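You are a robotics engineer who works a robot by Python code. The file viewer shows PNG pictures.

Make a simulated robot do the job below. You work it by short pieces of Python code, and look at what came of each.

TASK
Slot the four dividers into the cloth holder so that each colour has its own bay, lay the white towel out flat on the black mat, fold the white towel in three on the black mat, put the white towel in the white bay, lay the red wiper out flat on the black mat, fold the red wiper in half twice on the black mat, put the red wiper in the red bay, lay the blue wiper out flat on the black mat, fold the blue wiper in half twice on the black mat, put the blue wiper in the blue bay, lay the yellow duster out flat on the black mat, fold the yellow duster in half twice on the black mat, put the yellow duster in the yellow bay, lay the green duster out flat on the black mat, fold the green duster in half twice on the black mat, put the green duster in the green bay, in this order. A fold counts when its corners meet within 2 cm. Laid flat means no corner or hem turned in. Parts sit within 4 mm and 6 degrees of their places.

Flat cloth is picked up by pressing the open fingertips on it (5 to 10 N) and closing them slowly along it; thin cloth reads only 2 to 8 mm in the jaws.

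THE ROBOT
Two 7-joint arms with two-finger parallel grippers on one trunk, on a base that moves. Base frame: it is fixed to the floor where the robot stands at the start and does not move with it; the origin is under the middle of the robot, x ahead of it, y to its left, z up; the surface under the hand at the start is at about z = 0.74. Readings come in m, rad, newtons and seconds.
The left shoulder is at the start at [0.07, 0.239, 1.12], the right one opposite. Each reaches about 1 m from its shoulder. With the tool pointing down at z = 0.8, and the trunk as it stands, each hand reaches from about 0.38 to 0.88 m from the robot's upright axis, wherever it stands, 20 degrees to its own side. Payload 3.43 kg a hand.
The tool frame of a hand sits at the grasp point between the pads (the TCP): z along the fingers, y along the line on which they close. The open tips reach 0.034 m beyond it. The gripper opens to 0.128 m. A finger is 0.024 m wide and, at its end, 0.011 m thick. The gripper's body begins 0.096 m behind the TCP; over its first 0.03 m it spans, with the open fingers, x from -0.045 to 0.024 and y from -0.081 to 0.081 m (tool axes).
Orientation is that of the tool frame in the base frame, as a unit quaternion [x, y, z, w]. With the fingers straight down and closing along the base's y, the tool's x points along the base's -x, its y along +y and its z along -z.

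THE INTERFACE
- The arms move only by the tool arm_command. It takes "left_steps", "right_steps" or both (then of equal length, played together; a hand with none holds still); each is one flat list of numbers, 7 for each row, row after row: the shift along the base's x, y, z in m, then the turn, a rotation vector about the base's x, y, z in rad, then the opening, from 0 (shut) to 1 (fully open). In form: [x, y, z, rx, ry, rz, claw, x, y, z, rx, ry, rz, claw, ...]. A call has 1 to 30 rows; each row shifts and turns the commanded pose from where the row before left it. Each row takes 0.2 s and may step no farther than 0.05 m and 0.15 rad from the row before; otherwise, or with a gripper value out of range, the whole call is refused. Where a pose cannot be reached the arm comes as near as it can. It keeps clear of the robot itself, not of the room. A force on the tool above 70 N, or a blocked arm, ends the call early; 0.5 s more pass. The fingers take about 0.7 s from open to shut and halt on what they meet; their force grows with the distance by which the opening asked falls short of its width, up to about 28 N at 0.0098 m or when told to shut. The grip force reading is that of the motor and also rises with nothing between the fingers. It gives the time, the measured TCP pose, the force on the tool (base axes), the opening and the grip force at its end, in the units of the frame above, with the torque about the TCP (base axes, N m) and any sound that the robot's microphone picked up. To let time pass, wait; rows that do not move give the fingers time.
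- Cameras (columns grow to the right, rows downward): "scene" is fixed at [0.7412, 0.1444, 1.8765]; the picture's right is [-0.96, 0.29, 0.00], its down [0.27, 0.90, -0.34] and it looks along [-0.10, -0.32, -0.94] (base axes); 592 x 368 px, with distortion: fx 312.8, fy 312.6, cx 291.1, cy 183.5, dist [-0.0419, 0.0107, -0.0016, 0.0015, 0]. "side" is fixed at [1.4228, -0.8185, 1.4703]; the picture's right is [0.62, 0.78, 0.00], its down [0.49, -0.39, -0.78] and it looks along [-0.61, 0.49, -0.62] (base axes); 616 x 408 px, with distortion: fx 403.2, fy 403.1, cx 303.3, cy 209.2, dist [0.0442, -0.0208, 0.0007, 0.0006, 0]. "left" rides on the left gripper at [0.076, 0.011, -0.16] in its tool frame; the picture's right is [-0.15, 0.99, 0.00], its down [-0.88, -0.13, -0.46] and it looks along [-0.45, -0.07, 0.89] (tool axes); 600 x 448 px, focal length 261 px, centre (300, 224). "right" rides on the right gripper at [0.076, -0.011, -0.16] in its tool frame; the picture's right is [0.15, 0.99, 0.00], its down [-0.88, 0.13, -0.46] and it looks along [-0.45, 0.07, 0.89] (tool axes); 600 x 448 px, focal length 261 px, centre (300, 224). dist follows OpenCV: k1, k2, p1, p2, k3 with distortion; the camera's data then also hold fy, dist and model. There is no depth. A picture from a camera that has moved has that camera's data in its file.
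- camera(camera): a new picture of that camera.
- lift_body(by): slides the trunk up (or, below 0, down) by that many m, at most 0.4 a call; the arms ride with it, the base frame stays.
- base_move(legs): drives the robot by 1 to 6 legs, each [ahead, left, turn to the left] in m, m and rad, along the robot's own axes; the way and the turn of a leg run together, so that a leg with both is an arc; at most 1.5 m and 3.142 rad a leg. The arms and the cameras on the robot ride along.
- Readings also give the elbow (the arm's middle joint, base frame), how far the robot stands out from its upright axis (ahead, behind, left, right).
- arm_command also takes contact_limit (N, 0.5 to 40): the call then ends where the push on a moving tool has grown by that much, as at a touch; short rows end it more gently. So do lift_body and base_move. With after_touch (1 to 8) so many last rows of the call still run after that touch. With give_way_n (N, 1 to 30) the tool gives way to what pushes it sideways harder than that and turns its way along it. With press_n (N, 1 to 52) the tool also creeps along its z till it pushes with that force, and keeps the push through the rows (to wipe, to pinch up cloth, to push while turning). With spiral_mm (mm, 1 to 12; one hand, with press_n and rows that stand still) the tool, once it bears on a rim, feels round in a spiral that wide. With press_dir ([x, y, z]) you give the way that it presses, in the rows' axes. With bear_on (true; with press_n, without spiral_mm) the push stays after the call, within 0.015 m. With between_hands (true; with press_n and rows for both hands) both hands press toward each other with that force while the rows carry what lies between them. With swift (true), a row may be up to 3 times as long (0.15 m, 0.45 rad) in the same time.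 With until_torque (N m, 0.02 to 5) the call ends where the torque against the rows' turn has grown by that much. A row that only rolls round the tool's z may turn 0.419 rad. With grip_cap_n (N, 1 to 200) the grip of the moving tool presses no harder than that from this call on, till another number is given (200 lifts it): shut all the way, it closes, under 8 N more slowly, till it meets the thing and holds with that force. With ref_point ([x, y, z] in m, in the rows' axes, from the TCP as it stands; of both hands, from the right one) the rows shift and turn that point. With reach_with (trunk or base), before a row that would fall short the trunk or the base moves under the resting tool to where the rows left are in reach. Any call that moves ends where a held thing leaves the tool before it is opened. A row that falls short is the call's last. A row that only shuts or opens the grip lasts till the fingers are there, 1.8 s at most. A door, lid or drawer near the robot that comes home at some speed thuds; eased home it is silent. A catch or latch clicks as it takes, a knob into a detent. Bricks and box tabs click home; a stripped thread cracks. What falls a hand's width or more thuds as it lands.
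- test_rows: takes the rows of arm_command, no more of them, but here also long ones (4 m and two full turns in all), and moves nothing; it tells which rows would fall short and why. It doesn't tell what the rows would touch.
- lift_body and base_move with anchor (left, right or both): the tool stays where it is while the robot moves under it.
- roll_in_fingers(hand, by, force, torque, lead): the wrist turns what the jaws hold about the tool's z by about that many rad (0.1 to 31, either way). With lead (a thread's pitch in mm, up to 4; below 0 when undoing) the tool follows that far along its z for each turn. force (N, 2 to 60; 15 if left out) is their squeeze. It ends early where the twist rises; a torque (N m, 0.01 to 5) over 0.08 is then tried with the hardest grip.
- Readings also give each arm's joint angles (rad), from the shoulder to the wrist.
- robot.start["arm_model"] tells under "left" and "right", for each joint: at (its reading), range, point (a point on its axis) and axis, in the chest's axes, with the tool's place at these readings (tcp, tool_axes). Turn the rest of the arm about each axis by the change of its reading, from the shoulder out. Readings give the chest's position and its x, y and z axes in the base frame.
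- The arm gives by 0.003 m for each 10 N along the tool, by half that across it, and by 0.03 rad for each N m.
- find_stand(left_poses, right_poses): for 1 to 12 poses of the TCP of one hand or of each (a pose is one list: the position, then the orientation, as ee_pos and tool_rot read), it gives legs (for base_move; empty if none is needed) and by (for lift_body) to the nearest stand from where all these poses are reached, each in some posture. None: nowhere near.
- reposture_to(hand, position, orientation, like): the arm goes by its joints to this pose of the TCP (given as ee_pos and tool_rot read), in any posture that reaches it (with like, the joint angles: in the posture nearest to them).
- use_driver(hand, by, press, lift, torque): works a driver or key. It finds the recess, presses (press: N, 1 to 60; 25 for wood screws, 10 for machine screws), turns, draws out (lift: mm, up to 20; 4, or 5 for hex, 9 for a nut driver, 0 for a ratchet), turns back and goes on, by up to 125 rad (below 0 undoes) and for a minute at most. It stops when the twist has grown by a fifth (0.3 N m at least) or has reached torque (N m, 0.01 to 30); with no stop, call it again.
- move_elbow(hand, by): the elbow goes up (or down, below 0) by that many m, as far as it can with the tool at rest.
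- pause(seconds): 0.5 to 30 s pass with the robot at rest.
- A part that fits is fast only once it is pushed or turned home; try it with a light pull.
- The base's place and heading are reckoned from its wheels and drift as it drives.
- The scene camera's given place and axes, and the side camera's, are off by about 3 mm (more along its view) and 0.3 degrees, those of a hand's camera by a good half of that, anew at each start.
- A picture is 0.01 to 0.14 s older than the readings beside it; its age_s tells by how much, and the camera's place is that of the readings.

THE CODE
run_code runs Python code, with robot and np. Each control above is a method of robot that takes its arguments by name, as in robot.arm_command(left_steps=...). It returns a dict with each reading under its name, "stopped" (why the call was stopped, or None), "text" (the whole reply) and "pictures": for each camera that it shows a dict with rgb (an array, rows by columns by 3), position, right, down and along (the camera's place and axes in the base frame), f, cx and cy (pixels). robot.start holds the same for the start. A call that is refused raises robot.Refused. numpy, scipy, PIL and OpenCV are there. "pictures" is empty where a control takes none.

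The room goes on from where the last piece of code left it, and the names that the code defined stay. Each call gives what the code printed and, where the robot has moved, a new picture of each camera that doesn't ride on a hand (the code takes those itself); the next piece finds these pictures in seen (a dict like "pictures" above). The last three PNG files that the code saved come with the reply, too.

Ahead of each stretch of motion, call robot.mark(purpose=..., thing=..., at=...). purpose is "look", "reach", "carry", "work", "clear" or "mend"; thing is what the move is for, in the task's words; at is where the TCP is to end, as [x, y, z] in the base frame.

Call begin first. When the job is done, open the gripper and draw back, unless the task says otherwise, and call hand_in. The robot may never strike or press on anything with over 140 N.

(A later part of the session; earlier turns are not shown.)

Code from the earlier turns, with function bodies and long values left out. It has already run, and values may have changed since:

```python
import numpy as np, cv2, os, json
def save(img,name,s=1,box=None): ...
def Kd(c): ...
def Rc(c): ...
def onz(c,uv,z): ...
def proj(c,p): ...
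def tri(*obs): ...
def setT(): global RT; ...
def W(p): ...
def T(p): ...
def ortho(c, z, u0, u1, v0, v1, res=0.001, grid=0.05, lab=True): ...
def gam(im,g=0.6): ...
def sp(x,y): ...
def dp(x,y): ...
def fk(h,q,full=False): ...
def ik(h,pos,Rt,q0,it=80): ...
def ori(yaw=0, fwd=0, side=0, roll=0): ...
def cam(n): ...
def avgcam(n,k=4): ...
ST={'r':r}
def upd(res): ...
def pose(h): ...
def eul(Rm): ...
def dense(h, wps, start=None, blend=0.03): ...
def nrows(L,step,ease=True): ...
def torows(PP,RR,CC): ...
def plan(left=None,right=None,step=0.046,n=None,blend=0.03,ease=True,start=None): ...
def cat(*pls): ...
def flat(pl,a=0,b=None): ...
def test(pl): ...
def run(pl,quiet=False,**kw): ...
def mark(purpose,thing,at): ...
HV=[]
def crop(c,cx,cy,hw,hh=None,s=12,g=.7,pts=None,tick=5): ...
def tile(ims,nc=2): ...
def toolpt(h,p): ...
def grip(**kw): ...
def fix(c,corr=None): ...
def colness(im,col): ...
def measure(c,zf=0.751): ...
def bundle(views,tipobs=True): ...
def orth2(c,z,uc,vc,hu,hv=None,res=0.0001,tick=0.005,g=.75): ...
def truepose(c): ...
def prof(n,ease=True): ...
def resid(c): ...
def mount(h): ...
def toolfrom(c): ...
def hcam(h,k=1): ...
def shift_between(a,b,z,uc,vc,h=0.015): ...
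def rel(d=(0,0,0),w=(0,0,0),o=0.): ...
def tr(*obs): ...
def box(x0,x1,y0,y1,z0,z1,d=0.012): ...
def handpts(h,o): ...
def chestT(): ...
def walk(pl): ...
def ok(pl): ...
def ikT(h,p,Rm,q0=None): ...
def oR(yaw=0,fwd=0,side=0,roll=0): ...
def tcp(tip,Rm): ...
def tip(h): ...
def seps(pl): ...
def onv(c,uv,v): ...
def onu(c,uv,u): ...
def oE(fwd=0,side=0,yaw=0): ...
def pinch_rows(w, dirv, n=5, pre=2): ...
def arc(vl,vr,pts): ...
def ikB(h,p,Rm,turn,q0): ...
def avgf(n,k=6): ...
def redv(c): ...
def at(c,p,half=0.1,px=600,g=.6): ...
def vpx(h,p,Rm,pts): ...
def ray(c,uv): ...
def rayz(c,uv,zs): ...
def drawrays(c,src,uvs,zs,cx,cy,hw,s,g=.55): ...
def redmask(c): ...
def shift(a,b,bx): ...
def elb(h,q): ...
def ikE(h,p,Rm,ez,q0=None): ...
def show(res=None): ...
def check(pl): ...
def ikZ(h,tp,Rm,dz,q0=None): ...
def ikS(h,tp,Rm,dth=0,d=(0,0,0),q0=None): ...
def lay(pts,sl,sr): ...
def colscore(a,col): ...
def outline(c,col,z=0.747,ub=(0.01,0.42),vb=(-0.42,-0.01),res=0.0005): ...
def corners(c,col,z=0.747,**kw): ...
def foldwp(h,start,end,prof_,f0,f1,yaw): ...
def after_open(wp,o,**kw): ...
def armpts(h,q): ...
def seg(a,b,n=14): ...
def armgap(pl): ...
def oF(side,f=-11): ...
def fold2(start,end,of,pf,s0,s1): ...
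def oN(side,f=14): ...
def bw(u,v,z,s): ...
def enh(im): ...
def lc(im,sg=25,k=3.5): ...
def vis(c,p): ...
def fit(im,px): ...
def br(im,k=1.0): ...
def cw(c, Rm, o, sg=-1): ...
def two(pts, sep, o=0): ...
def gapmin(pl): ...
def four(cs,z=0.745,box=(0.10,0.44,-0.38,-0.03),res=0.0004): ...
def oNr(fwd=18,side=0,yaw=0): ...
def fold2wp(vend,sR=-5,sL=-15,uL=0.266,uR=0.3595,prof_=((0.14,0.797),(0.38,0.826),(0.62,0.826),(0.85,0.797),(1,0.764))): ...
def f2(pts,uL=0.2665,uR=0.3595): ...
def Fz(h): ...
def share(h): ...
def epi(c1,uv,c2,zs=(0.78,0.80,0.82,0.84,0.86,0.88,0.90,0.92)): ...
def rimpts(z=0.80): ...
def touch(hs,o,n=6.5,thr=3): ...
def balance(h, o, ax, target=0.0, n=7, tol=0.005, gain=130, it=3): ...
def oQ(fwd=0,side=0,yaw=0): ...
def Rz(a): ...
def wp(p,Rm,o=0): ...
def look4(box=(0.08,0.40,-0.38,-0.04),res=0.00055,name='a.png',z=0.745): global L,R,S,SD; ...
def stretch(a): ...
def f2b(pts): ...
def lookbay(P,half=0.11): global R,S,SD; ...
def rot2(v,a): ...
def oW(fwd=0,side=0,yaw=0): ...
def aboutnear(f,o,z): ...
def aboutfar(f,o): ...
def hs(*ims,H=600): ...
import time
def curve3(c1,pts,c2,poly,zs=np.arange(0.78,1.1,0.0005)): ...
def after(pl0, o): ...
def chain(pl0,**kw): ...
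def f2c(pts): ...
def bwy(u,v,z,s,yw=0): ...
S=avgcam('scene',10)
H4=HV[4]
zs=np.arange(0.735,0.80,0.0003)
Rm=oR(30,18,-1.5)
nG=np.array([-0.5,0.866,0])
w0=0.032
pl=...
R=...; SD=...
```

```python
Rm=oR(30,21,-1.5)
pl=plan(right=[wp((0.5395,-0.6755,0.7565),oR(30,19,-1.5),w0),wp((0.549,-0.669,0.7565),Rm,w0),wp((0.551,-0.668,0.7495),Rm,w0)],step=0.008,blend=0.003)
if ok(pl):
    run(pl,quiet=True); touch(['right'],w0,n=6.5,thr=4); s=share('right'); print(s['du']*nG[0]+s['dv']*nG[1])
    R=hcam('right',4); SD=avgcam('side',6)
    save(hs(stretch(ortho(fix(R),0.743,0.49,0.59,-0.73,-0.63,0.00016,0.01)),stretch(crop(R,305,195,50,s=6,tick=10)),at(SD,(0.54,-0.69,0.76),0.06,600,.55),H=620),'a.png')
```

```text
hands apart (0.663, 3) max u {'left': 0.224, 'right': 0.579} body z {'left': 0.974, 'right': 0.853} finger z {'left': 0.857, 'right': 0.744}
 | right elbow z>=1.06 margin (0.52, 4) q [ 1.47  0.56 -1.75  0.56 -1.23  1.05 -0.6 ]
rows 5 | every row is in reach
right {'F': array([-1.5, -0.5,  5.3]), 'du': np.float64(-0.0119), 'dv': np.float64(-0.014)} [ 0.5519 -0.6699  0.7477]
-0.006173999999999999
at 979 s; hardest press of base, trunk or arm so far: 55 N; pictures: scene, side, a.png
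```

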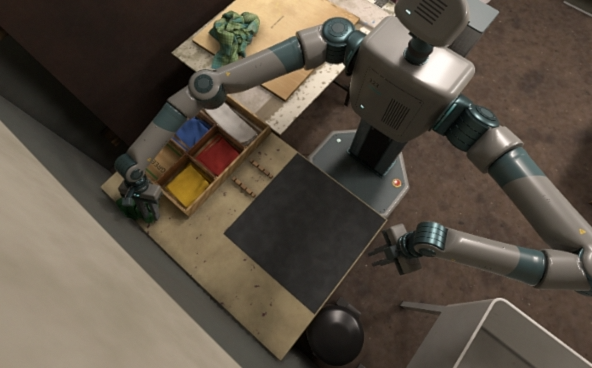

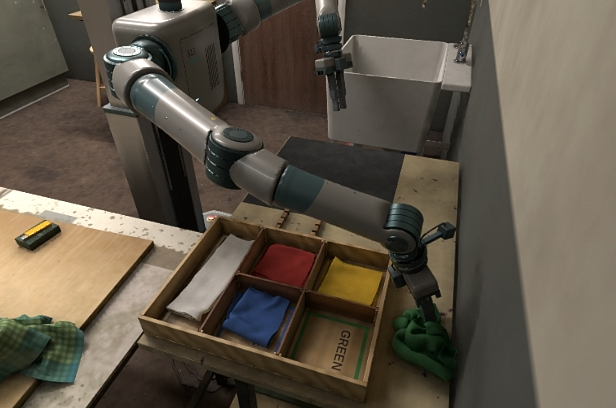

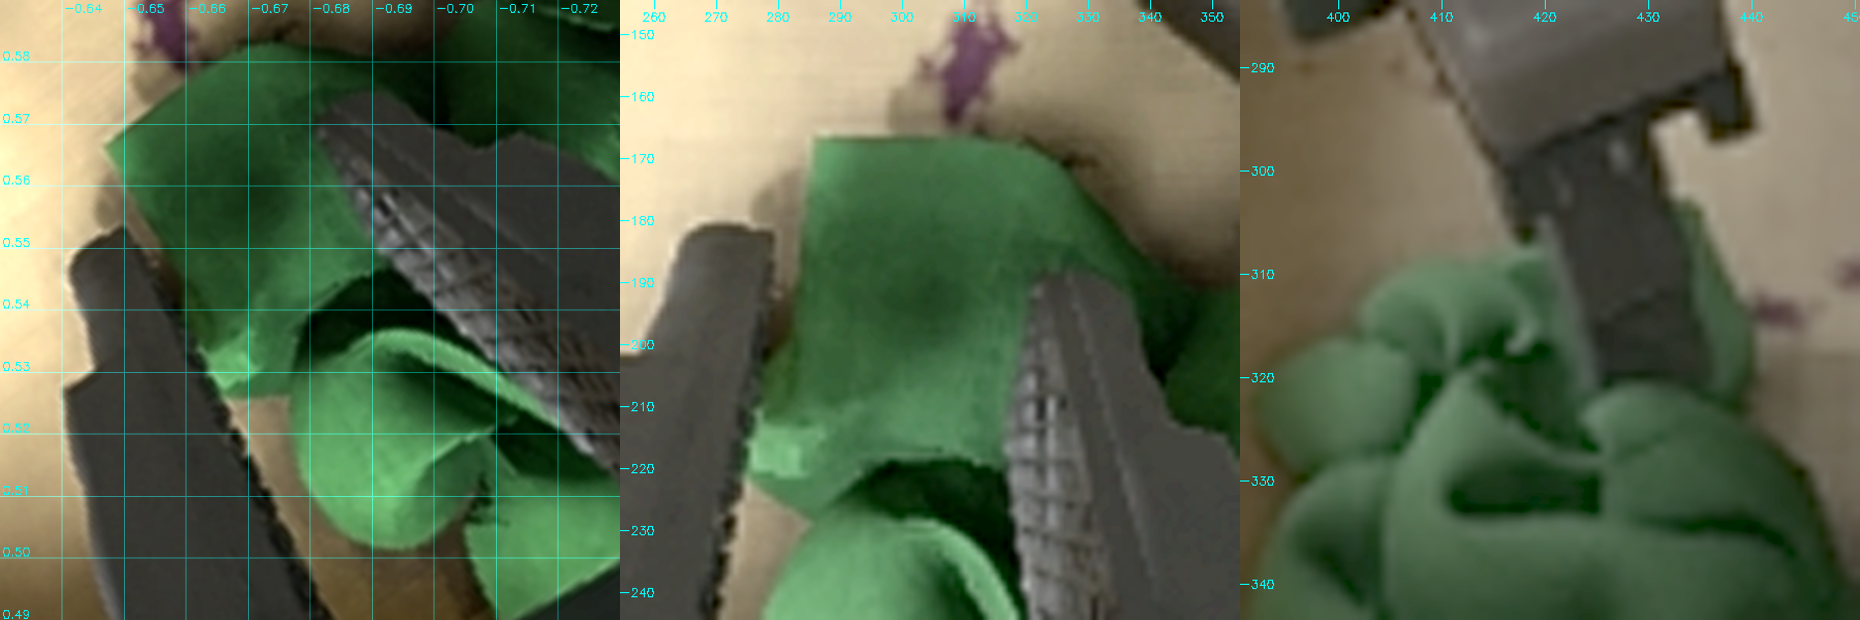

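```python
Rm=oR(30,22,-1.5)
pl=plan(right=[wp((0.5505,-0.670,0.762),Rm,w0),wp((0.551,-0.667,0.780),Rm,w0)],step=0.016,blend=0.005)
if ok(pl):
    mark('mend','green duster',tcp((0.551,-0.667,0.780),Rm))
    run(pl,quiet=True); print(tip('right'))
    R0=R; R=hcam('right',4); SD=avgcam('side',8); S=avgcam('scene',6)
    save(hs(stretch(ortho(fix(R),0.750,0.49,0.59,-0.73,-0.63,0.00016,0.01)),stretch(crop(R,305,195,50,s=6,tick=10)),at(SD,(0.54,-0.69,0.76),0.06,600,.55),H=620),'a.png')
```

```text
hands apart (0.662, 3) max u {'left': 0.224, 'right': 0.58} body z {'left': 0.974, 'right': 0.851} finger z {'left': 0.857, 'right': 0.743}
 | right elbow z>=1.06 margin (0.52, 4) q [ 1.51  0.6  -1.76  0.65 -1.24  1.05 -0.55]
rows 3 | every row is in reach
[ 0.5501 -0.6675  0.7751]
at 980 s; hardest press of base, trunk or arm so far: 55 N; pictures: scene, side, a.png
```

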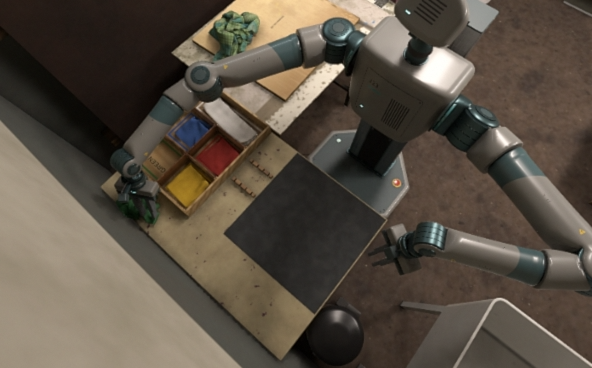

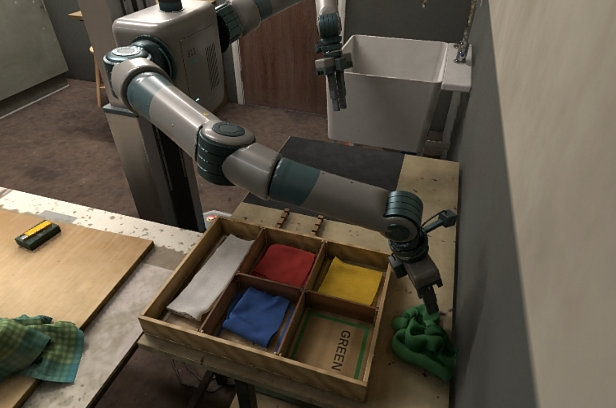

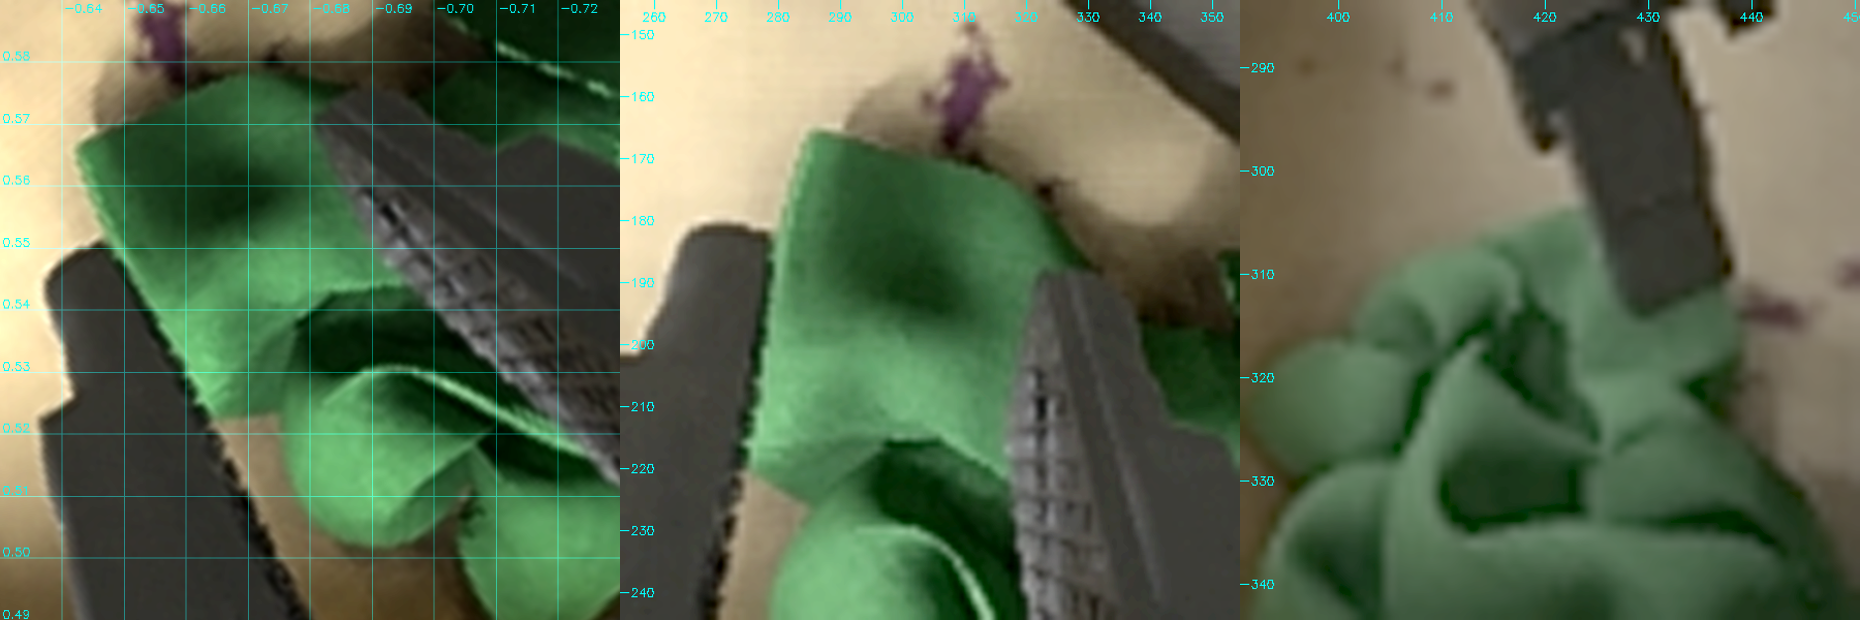

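```python
Rm=oR(29,22,-1.5); nG=np.array([-0.485,0.875,0]); w0=0.029
pl=plan(right=[wp((0.5625,-0.6535,0.778),Rm,w0),wp((0.563,-0.653,0.7495),Rm,w0)],step=0.013,blend=0.005)
if ok(pl):
    mark('reach','green duster',tcp((0.563,-0.653,0.745),Rm))
    run(pl,quiet=True); touch(['right'],w0,n=6.5,thr=4); s=share('right'); print(s['du']*nG[0]+s['dv']*nG[1])
    R=hcam('right',4); SD=avgcam('side',6)
    save(hs(stretch(ortho(fix(R),0.743,0.50,0.60,-0.71,-0.61,0.00016,0.01)),stretch(crop(R,305,195,50,s=6,tick=10)),at(SD,(0.55,-0.67,0.76),0.06,600,.55),H=620),'a.png')
```

```text
hands apart (0.655, 2) max u {'left': 0.224, 'right': 0.588} body z {'left': 0.974, 'right': 0.851} finger z {'left': 0.857, 'right': 0.744}
 | right elbow z>=1.06 margin (0.49, 4) q [ 1.46  0.52 -1.74  0.52 -1.23  1.03 -0.58]
rows 5 | every row is in reach
right {'F': array([-0.6, -0.8,  5.5]), 'du': np.float64(0.0024), 'dv': np.float64(-0.0213)} [ 0.5636 -0.651   0.7459]
-0.0198015
at 984 s; hardest press of base, trunk or arm so far: 55 N; pictures: scene, side, a.png
```

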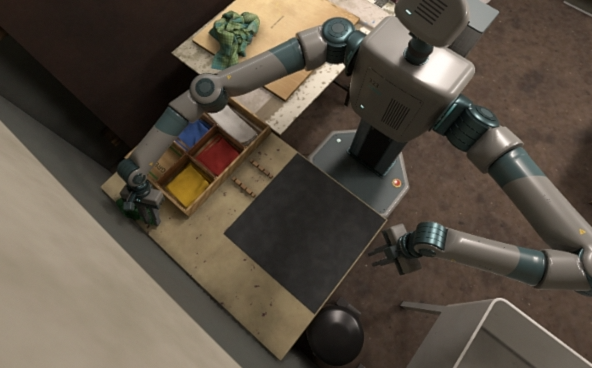

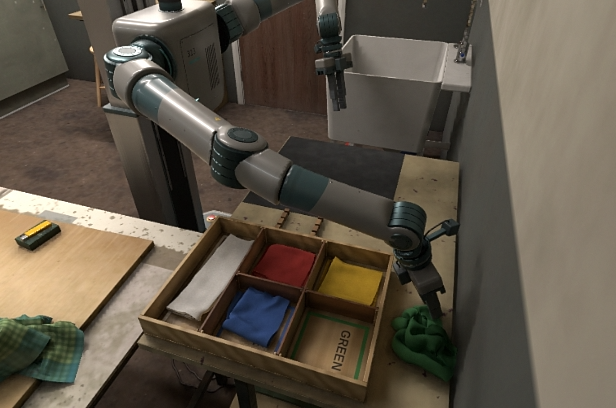

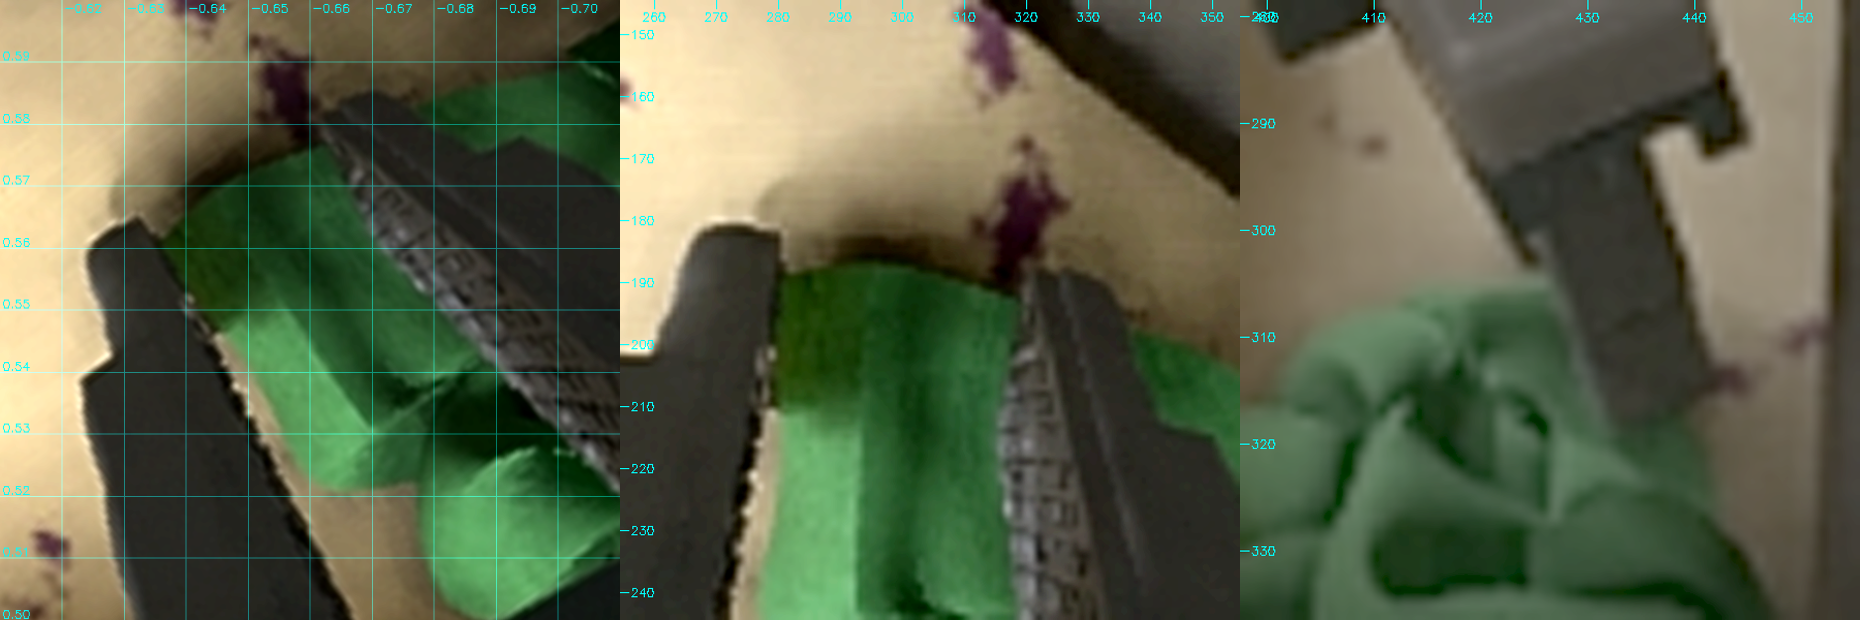

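```python
w1=0.040
run({'right':[rel(nG*0.00275,o=w0+0.0055),rel(nG*0.00275,o=w1),rel(o=w1)]},quiet=True,press_n=6.5,press_dir=[0,0,-1])
s=share('right'); print(s,s['du']*nG[0]+s['dv']*nG[1],tip('right'))
R=hcam('right',4); SD=avgcam('side',6)
save(hs(stretch(ortho(fix(R),0.743,0.50,0.60,-0.71,-0.61,0.00016,0.01)),stretch(crop(R,305,195,50,s=6,tick=10)),at(SD,(0.55,-0.67,0.76),0.06,600,.55),H=620),'a.png')
```

```text
{'F': array([ 2. , -2.5,  6.5]), 'du': np.float64(0.0008), 'dv': np.float64(-0.0174)} -0.015612999999999998 [ 0.5614 -0.6503  0.7451]
at 984 s; hardest press of base, trunk or arm so far: 55 N; pictures: scene, side, a.png
```

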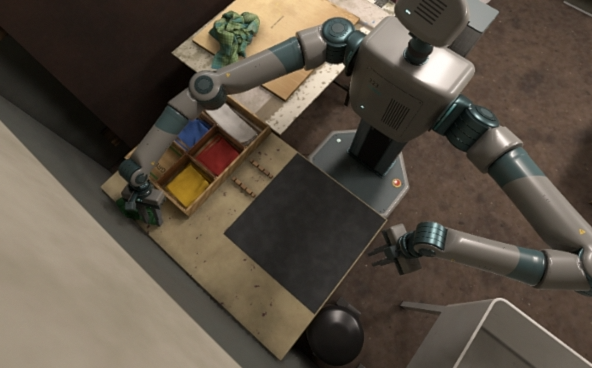

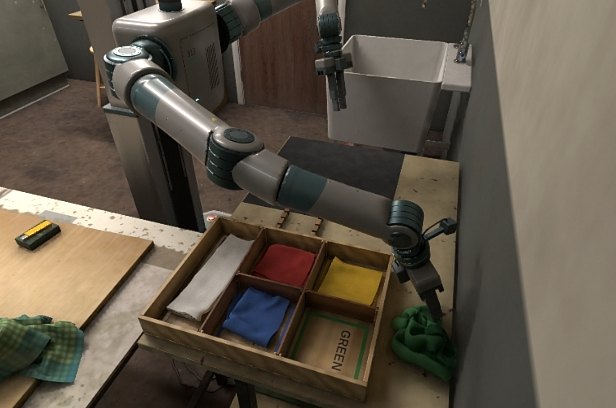

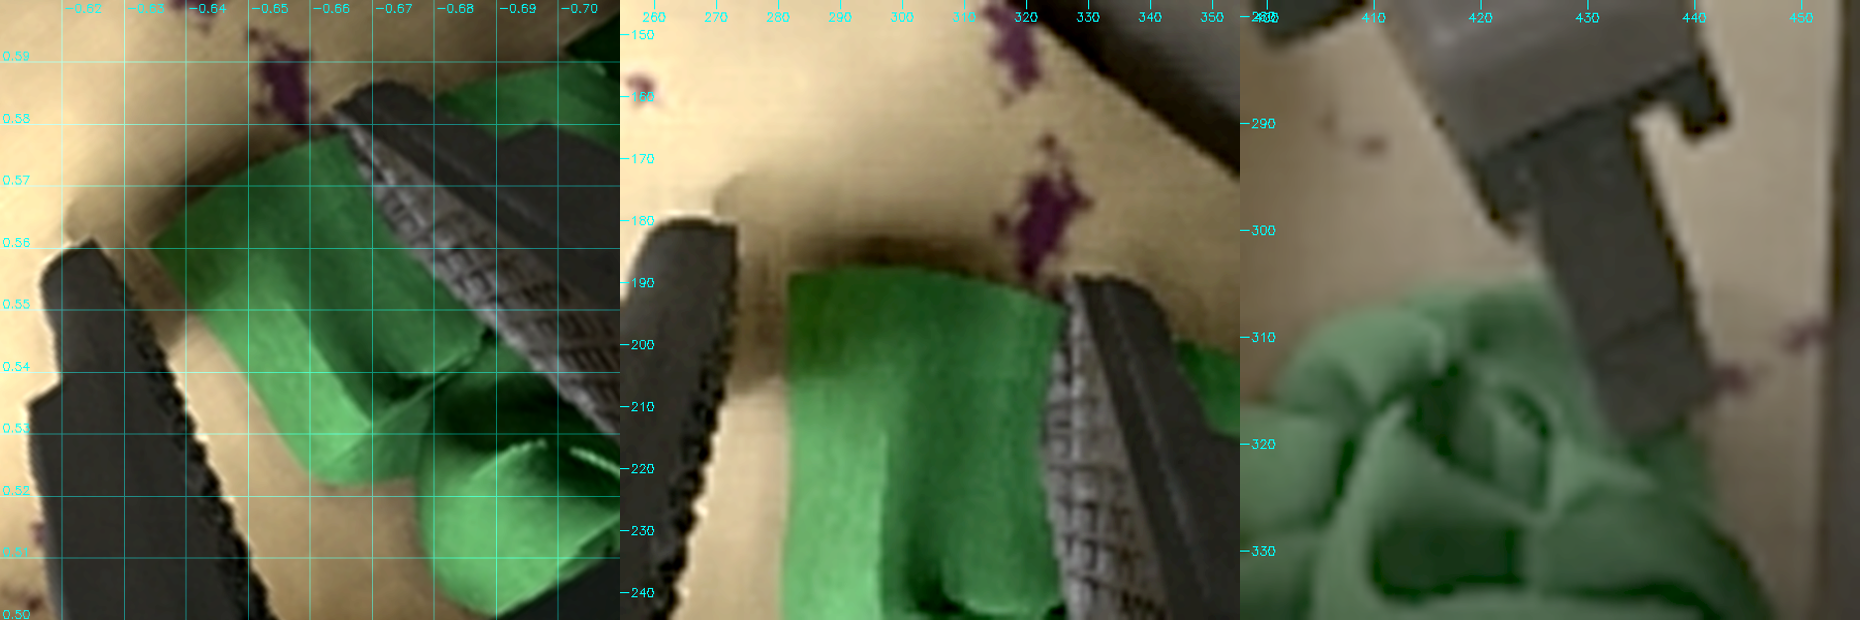

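```python
ax=np.array([0.875,0.485,0]); w=-0.6*ax; d=-np.cross(np.radians(w),0.034*pose('right')[1][:,2])
mark('work','green duster',pose('right')[0]+0.008*nG)
os_=np.linspace(w1,0.004,8); rows=[rel(d,w,w1)]
for i in range(7): rows.append(rel(nG*(os_[i]-os_[i+1])/2*(-1 if i==0 else 1),o=os_[i+1]))
rows+=[rel(o=0)]*2
run({'right':rows},quiet=True,press_n=6.5,press_dir=[0,0,-1])
print(ST['r']['right_opening'],share('right'),tip('right')); R0=hcam('right',2)
mark('carry','green duster',tcp((0.37,-0.30,1.10),oE(20,10)))
run({'right':[rel((0,0,0.003),o=0)]*2+[rel((-0.001,0,0.005),o=0)]*3},quiet=True)
print(ST['r']['right_opening'],tip('right'))
R=hcam('right',4); SD=avgcam('side',6)
save(hs(stretch(crop(R0,305,195,50,s=6,tick=10)),stretch(crop(R,305,195,50,s=6,tick=10)),at(SD,(0.55,-0.66,0.76),0.06,600,.55),H=620),'a.png')
```

```text
0.0064 {'F': array([ 0.6, -2. ,  6.9]), 'du': np.float64(-0.005), 'dv': np.float64(-0.0024)} [ 0.5551 -0.6341  0.7454]
0.0025 [ 0.5516 -0.6367  0.7629]
at 993 s; hardest press of base, trunk or arm so far: 55 N; pictures: scene, side, a.png
```

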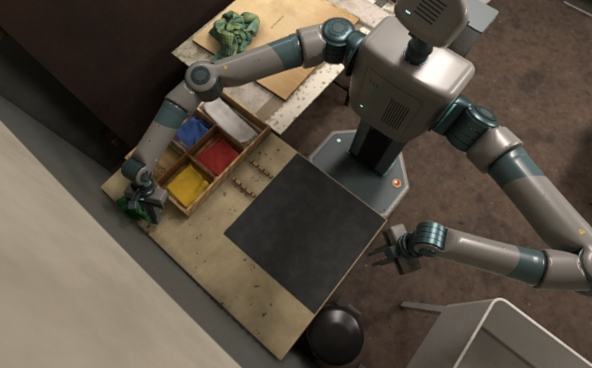

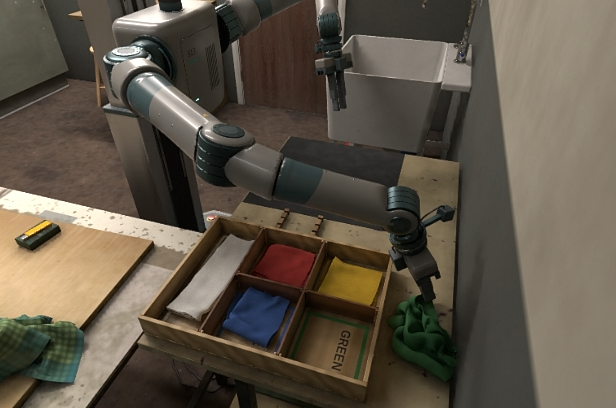

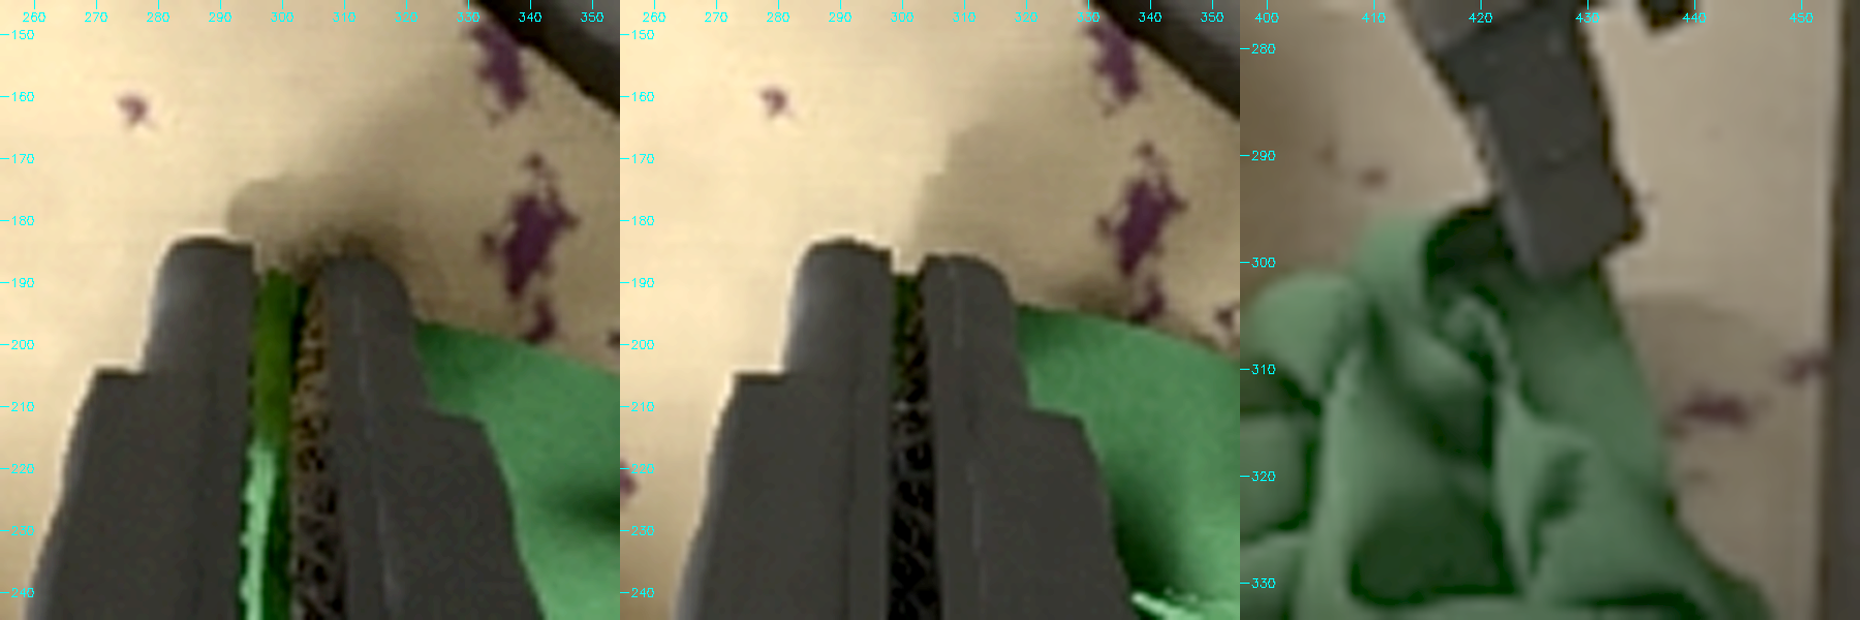

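```python
wr=[wp((0.548,-0.635,0.85),oR(30,22,0)),wp((0.538,-0.605,1.0),ori(0,21,10,-138)),wp((0.520,-0.52,1.095),ori(0,21,11,-120)),wp((0.45,-0.40,1.105),ori(0,20,11,-102)),wp((0.372,-0.305,1.10),oE(20,12))]
Rl=oE(0,-60)
wl=[wp((0.25,-0.02,0.89),ori(0,8,-28,-55),0.025),wp((0.335,-0.10,0.915),Rl,0.025)]
pl=plan(left=wl,right=wr,step=0.036,blend=0.04); print(len(pl['right']),armgap(pl).min(),gapmin(pl))
if ok(pl):
    run(pl,quiet=True); upd(robot.pause(seconds=1.8)); print(ST['r']['right_opening'],tip('right'),tip('left'))
    SD=avgcam('side',3); R=hcam('right',2); S=avgcam('scene',3); L=hcam('left',2)
    save(hs(crop(R,290,150,90,s=5,g=.55,tick=10),crop(L,320,205,75,90,s=5,g=.55,tick=10),H=900),'a.png')
    save(hs(lc(crop(SD,388,132,38,58,s=8,g=.6,tick=10),60,1.5),lc(crop(S,258,238,36,36,s=13,g=.6),60,1.5),H=900),'b.png')
```

```text
20 0.458 0.2542038272098459
hands apart (0.254, 20) max u {'left': 0.418, 'right': 0.575} body z {'left': 0.92, 'right': 0.863} finger z {'left': 0.857, 'right': 0.758}
 | left elbow z>=1.08 margin (0.14, 4) q [ 1.49  0.9  -1.6   1.57  2.5  -0.94 -1.28] | right elbow z>=1.08 margin (0.61, 6) q [ 2.07  0.48 -1.68  1.59 -1.34  1.34 -0.49]
rows 20 | every row is in reach
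0.0025 [ 0.3714 -0.3041  1.0997] [ 0.3353 -0.1004  0.9142]
at 1001 s; hardest press of base, trunk or arm so far: 55 N; pictures: scene, side, a.png, b.png
```

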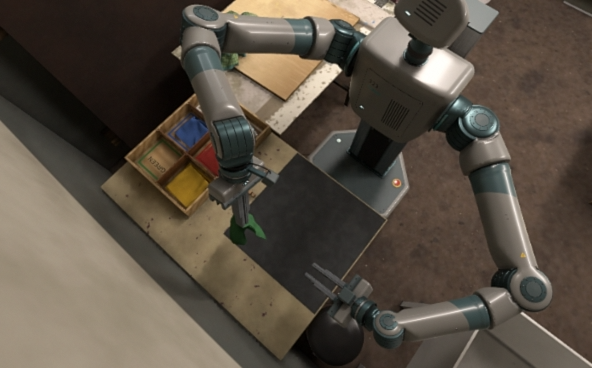

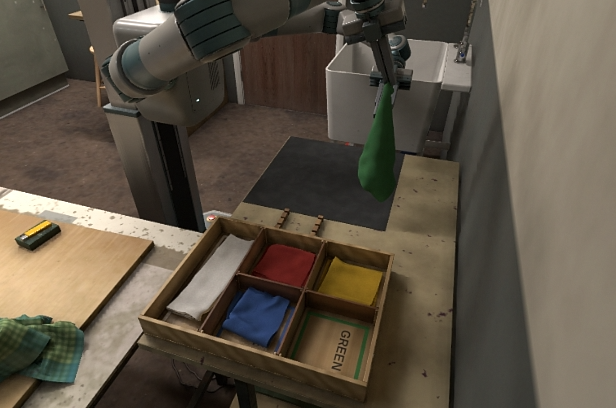

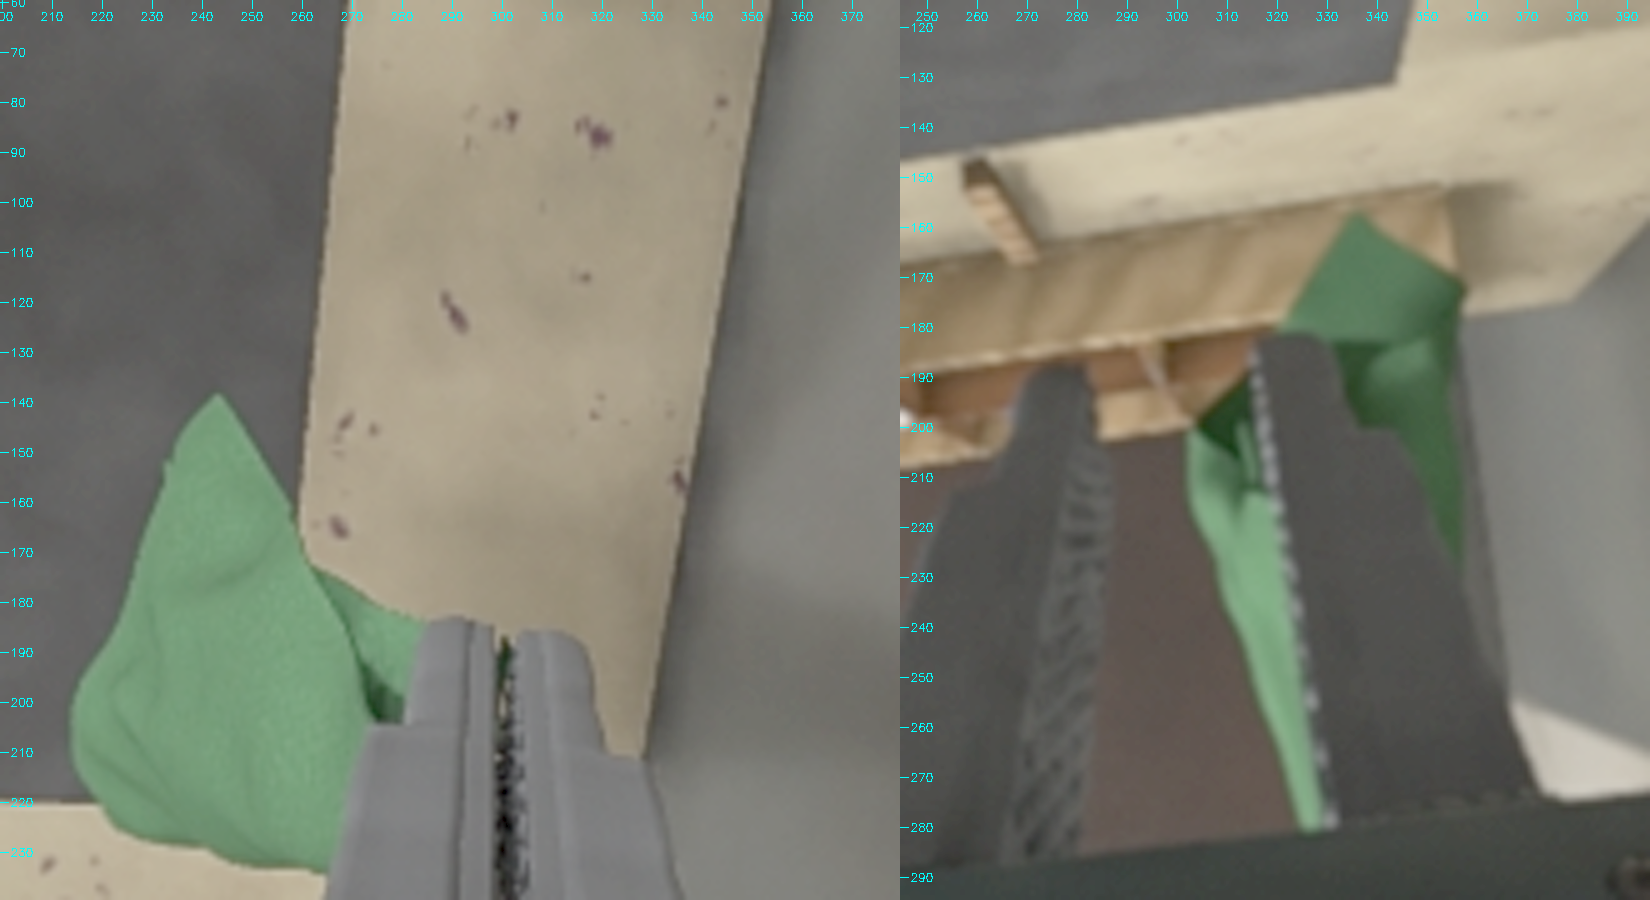

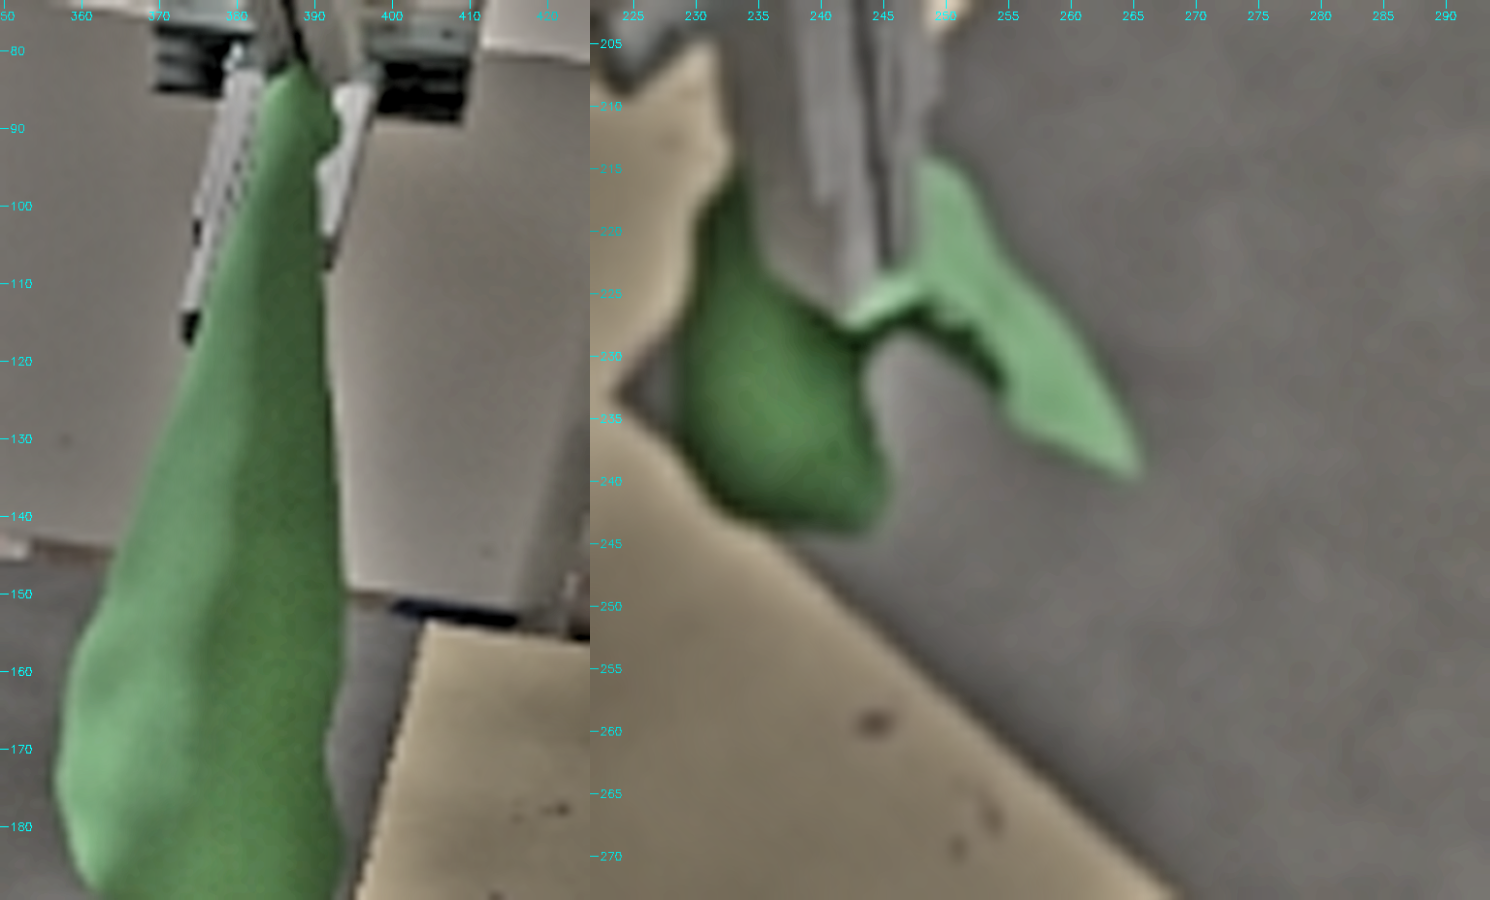

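```python
time.sleep(1.5)
SD=avgcam('side',3); R=hcam('right',3); S=avgcam('scene',4); L=hcam('left',3)
save(hs(stretch(crop(R,258,180,55,s=8,g=.55,tick=10)),stretch(crop(L,328,205,45,55,s=8,g=.55,tick=10)),H=880),'a.png')
save(lc(crop(S,250,230,24,24,s=18,g=.6),60,1.5),'b.png')
p,e=tr((R,(243,138)),(S,(265.5,239.5))); print(p,e,proj(fix(L),W(p)),proj(SD,W(p)))
```

```text
[ 0.3561 -0.2605  0.9219] [1.09, 0.44] [323.916  218.5774] [379.1827 140.1225]
at 1002 s; hardest press of base, trunk or arm so far: 55 N; pictures: a.png, b.png
```

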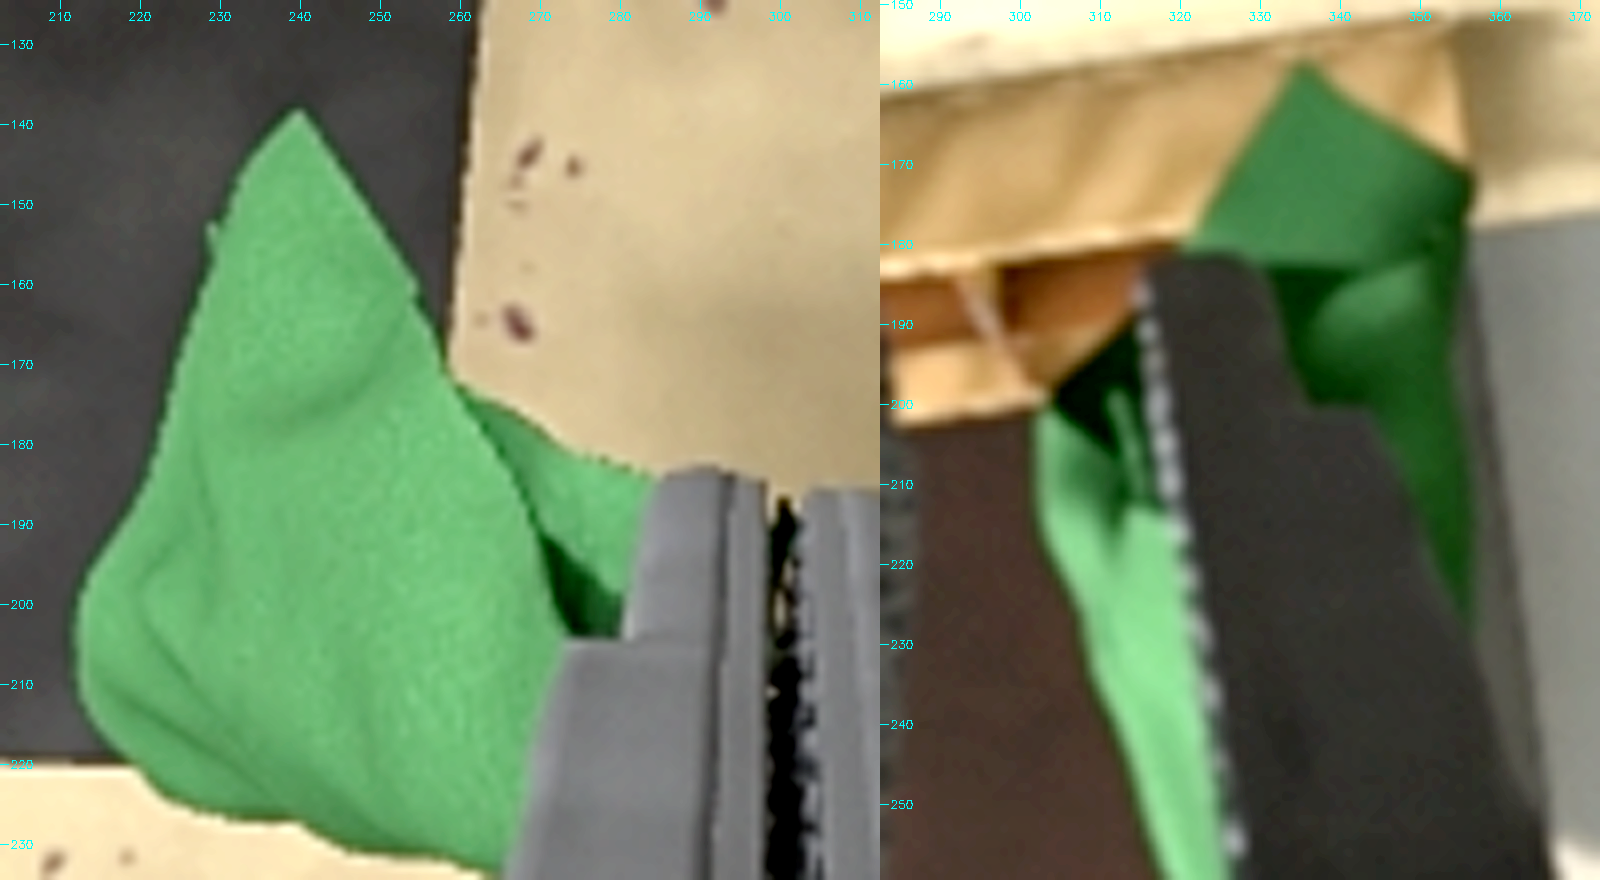

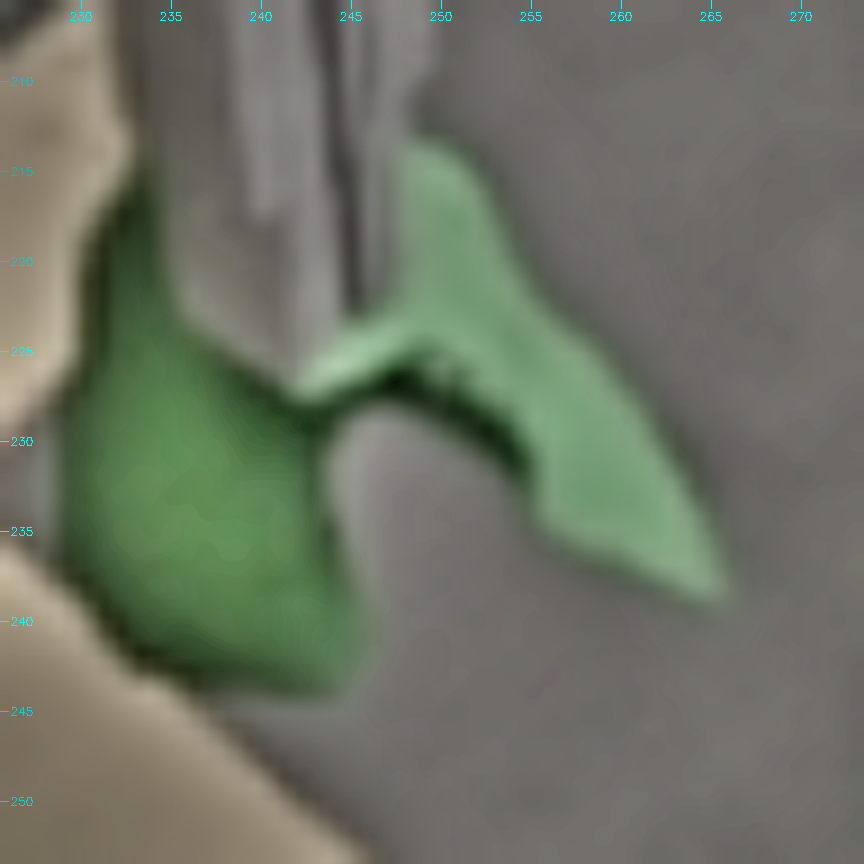

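```python
zs=np.arange(0.85,1.1,0.0003)
print('corner',tr((R,(239.7,138)),(S,(266,239))))
print('side hem');print(curve3(R,[(243,143),(247,149),(251,155),(254.5,161),(259,171),(265,183),(270,194),(273,203)],S,[(266,239),(260,237),(255.5,235),(254.8,231),(252,227),(248,224),(243,227)],zs=zs))
print('bottom hem');print(curve3(R,[(236,142),(233,147),(229.5,158),(226,169),(222,185),(213,198)],S,[(266,239),(264,233),(260,226.5),(255.5,222),(252,215),(249,213)],zs=zs))
for p in [(0.356,-0.26,0.922)]: print(proj(fix(L),W(p)))
print(epi(L,(312,198),S,zs=(0.88,0.89,0.90,0.91)))
print(epi(L,(317,213),S,zs=(0.90,0.91,0.92,0.93)))
print(epi(L,(337,192),S,zs=(0.86,0.87,0.88,0.89,0.90)))
```

```text
corner (array([ 0.3532, -0.2613,  0.915 ]), [1.37, 0.56])
side hem
[[ 0.3562 -0.2658  0.9196  0.011 ]
 [ 0.3605 -0.2727  0.9292  0.0219]
 [ 0.3643 -0.2794  0.9397  0.0308]
 [ 0.3675 -0.286   0.9493  0.0272]
 [ 0.3628 -0.2941  0.9982  0.0054]
 [ 0.3636 -0.3033  1.0258  0.0146]
 [ 0.3747 -0.3167  1.0111  0.0142]
 [ 0.3795 -0.3267  1.0108  3.034 ]]
bottom hem
[[ 0.3513 -0.2655  0.8902  0.5316]
 [ 0.3489 -0.2731  0.8818  0.0084]
 [ 0.3415 -0.2882  0.9094  0.0182]
 [ 0.3371 -0.3031  0.9157  0.0136]
 [ 0.3342 -0.3265  0.9079  0.0274]
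 [ 0.3247 -0.3496  0.8899  0.0045]]
[323.8607 218.6337]
[([0.343, -0.334, 0.88], [252.7, 224.0]), ([0.343, -0.267, 0.89], [267.9, 236.8]), ([0.344, -0.2, 0.9], [283.8, 250.3]), ([0.344, -0.133, 0.91], [300.6, 264.4])]
[([0.348, -0.405, 0.9], [234.6, 210.0]), ([0.348, -0.293, 0.91], [260.3, 231.5]), ([0.347, -0.181, 0.92], [287.8, 254.4]), ([0.347, -0.068, 0.93], [317.4, 278.9])]
[([0.395, -0.433, 0.86], [221.1, 218.2]), ([0.389, -0.37, 0.87], [235.5, 228.3]), ([0.383, -0.307, 0.88], [250.5, 238.9]), ([0.378, -0.244, 0.89], [266.2, 249.9]), ([0.372, -0.181, 0.9], [282.6, 261.4])]
at 1002 s; hardest press of base, trunk or arm so far: 55 N; pictures: none, as the robot has not moved
```

```python
S=avgcam('scene',4); SD=avgcam('side',6); L=hcam('left',3); R=hcam('right',3)
save(np.vstack([hs(gam(S['rgb']),gam(SD['rgb']),H=448)[:, :1200],np.hstack([gam(L['rgb']),gam(R['rgb'])])]),'a.png')
P=(0.355,-0.28,0.95)
save(np.hstack([cv2.resize(at(S,P,0.16,700),(704,704)),cv2.resize(at(SD,P,0.16,700),(704,704))]),'b.png')
P=(0.353,-0.27,0.92)
save(np.hstack([cv2.resize(at(L,P,0.08,700),(704,704)),cv2.resize(at(R,P,0.08,700),(704,704))]),'c.png')
print(tip('left'),tip('right'))
```

```text
[ 0.3353 -0.1004  0.9142] [ 0.3714 -0.3041  1.0997]
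at 1002 s; hardest press of base, trunk or arm so far: 55 N; pictures: a.png, b.png, c.png
```

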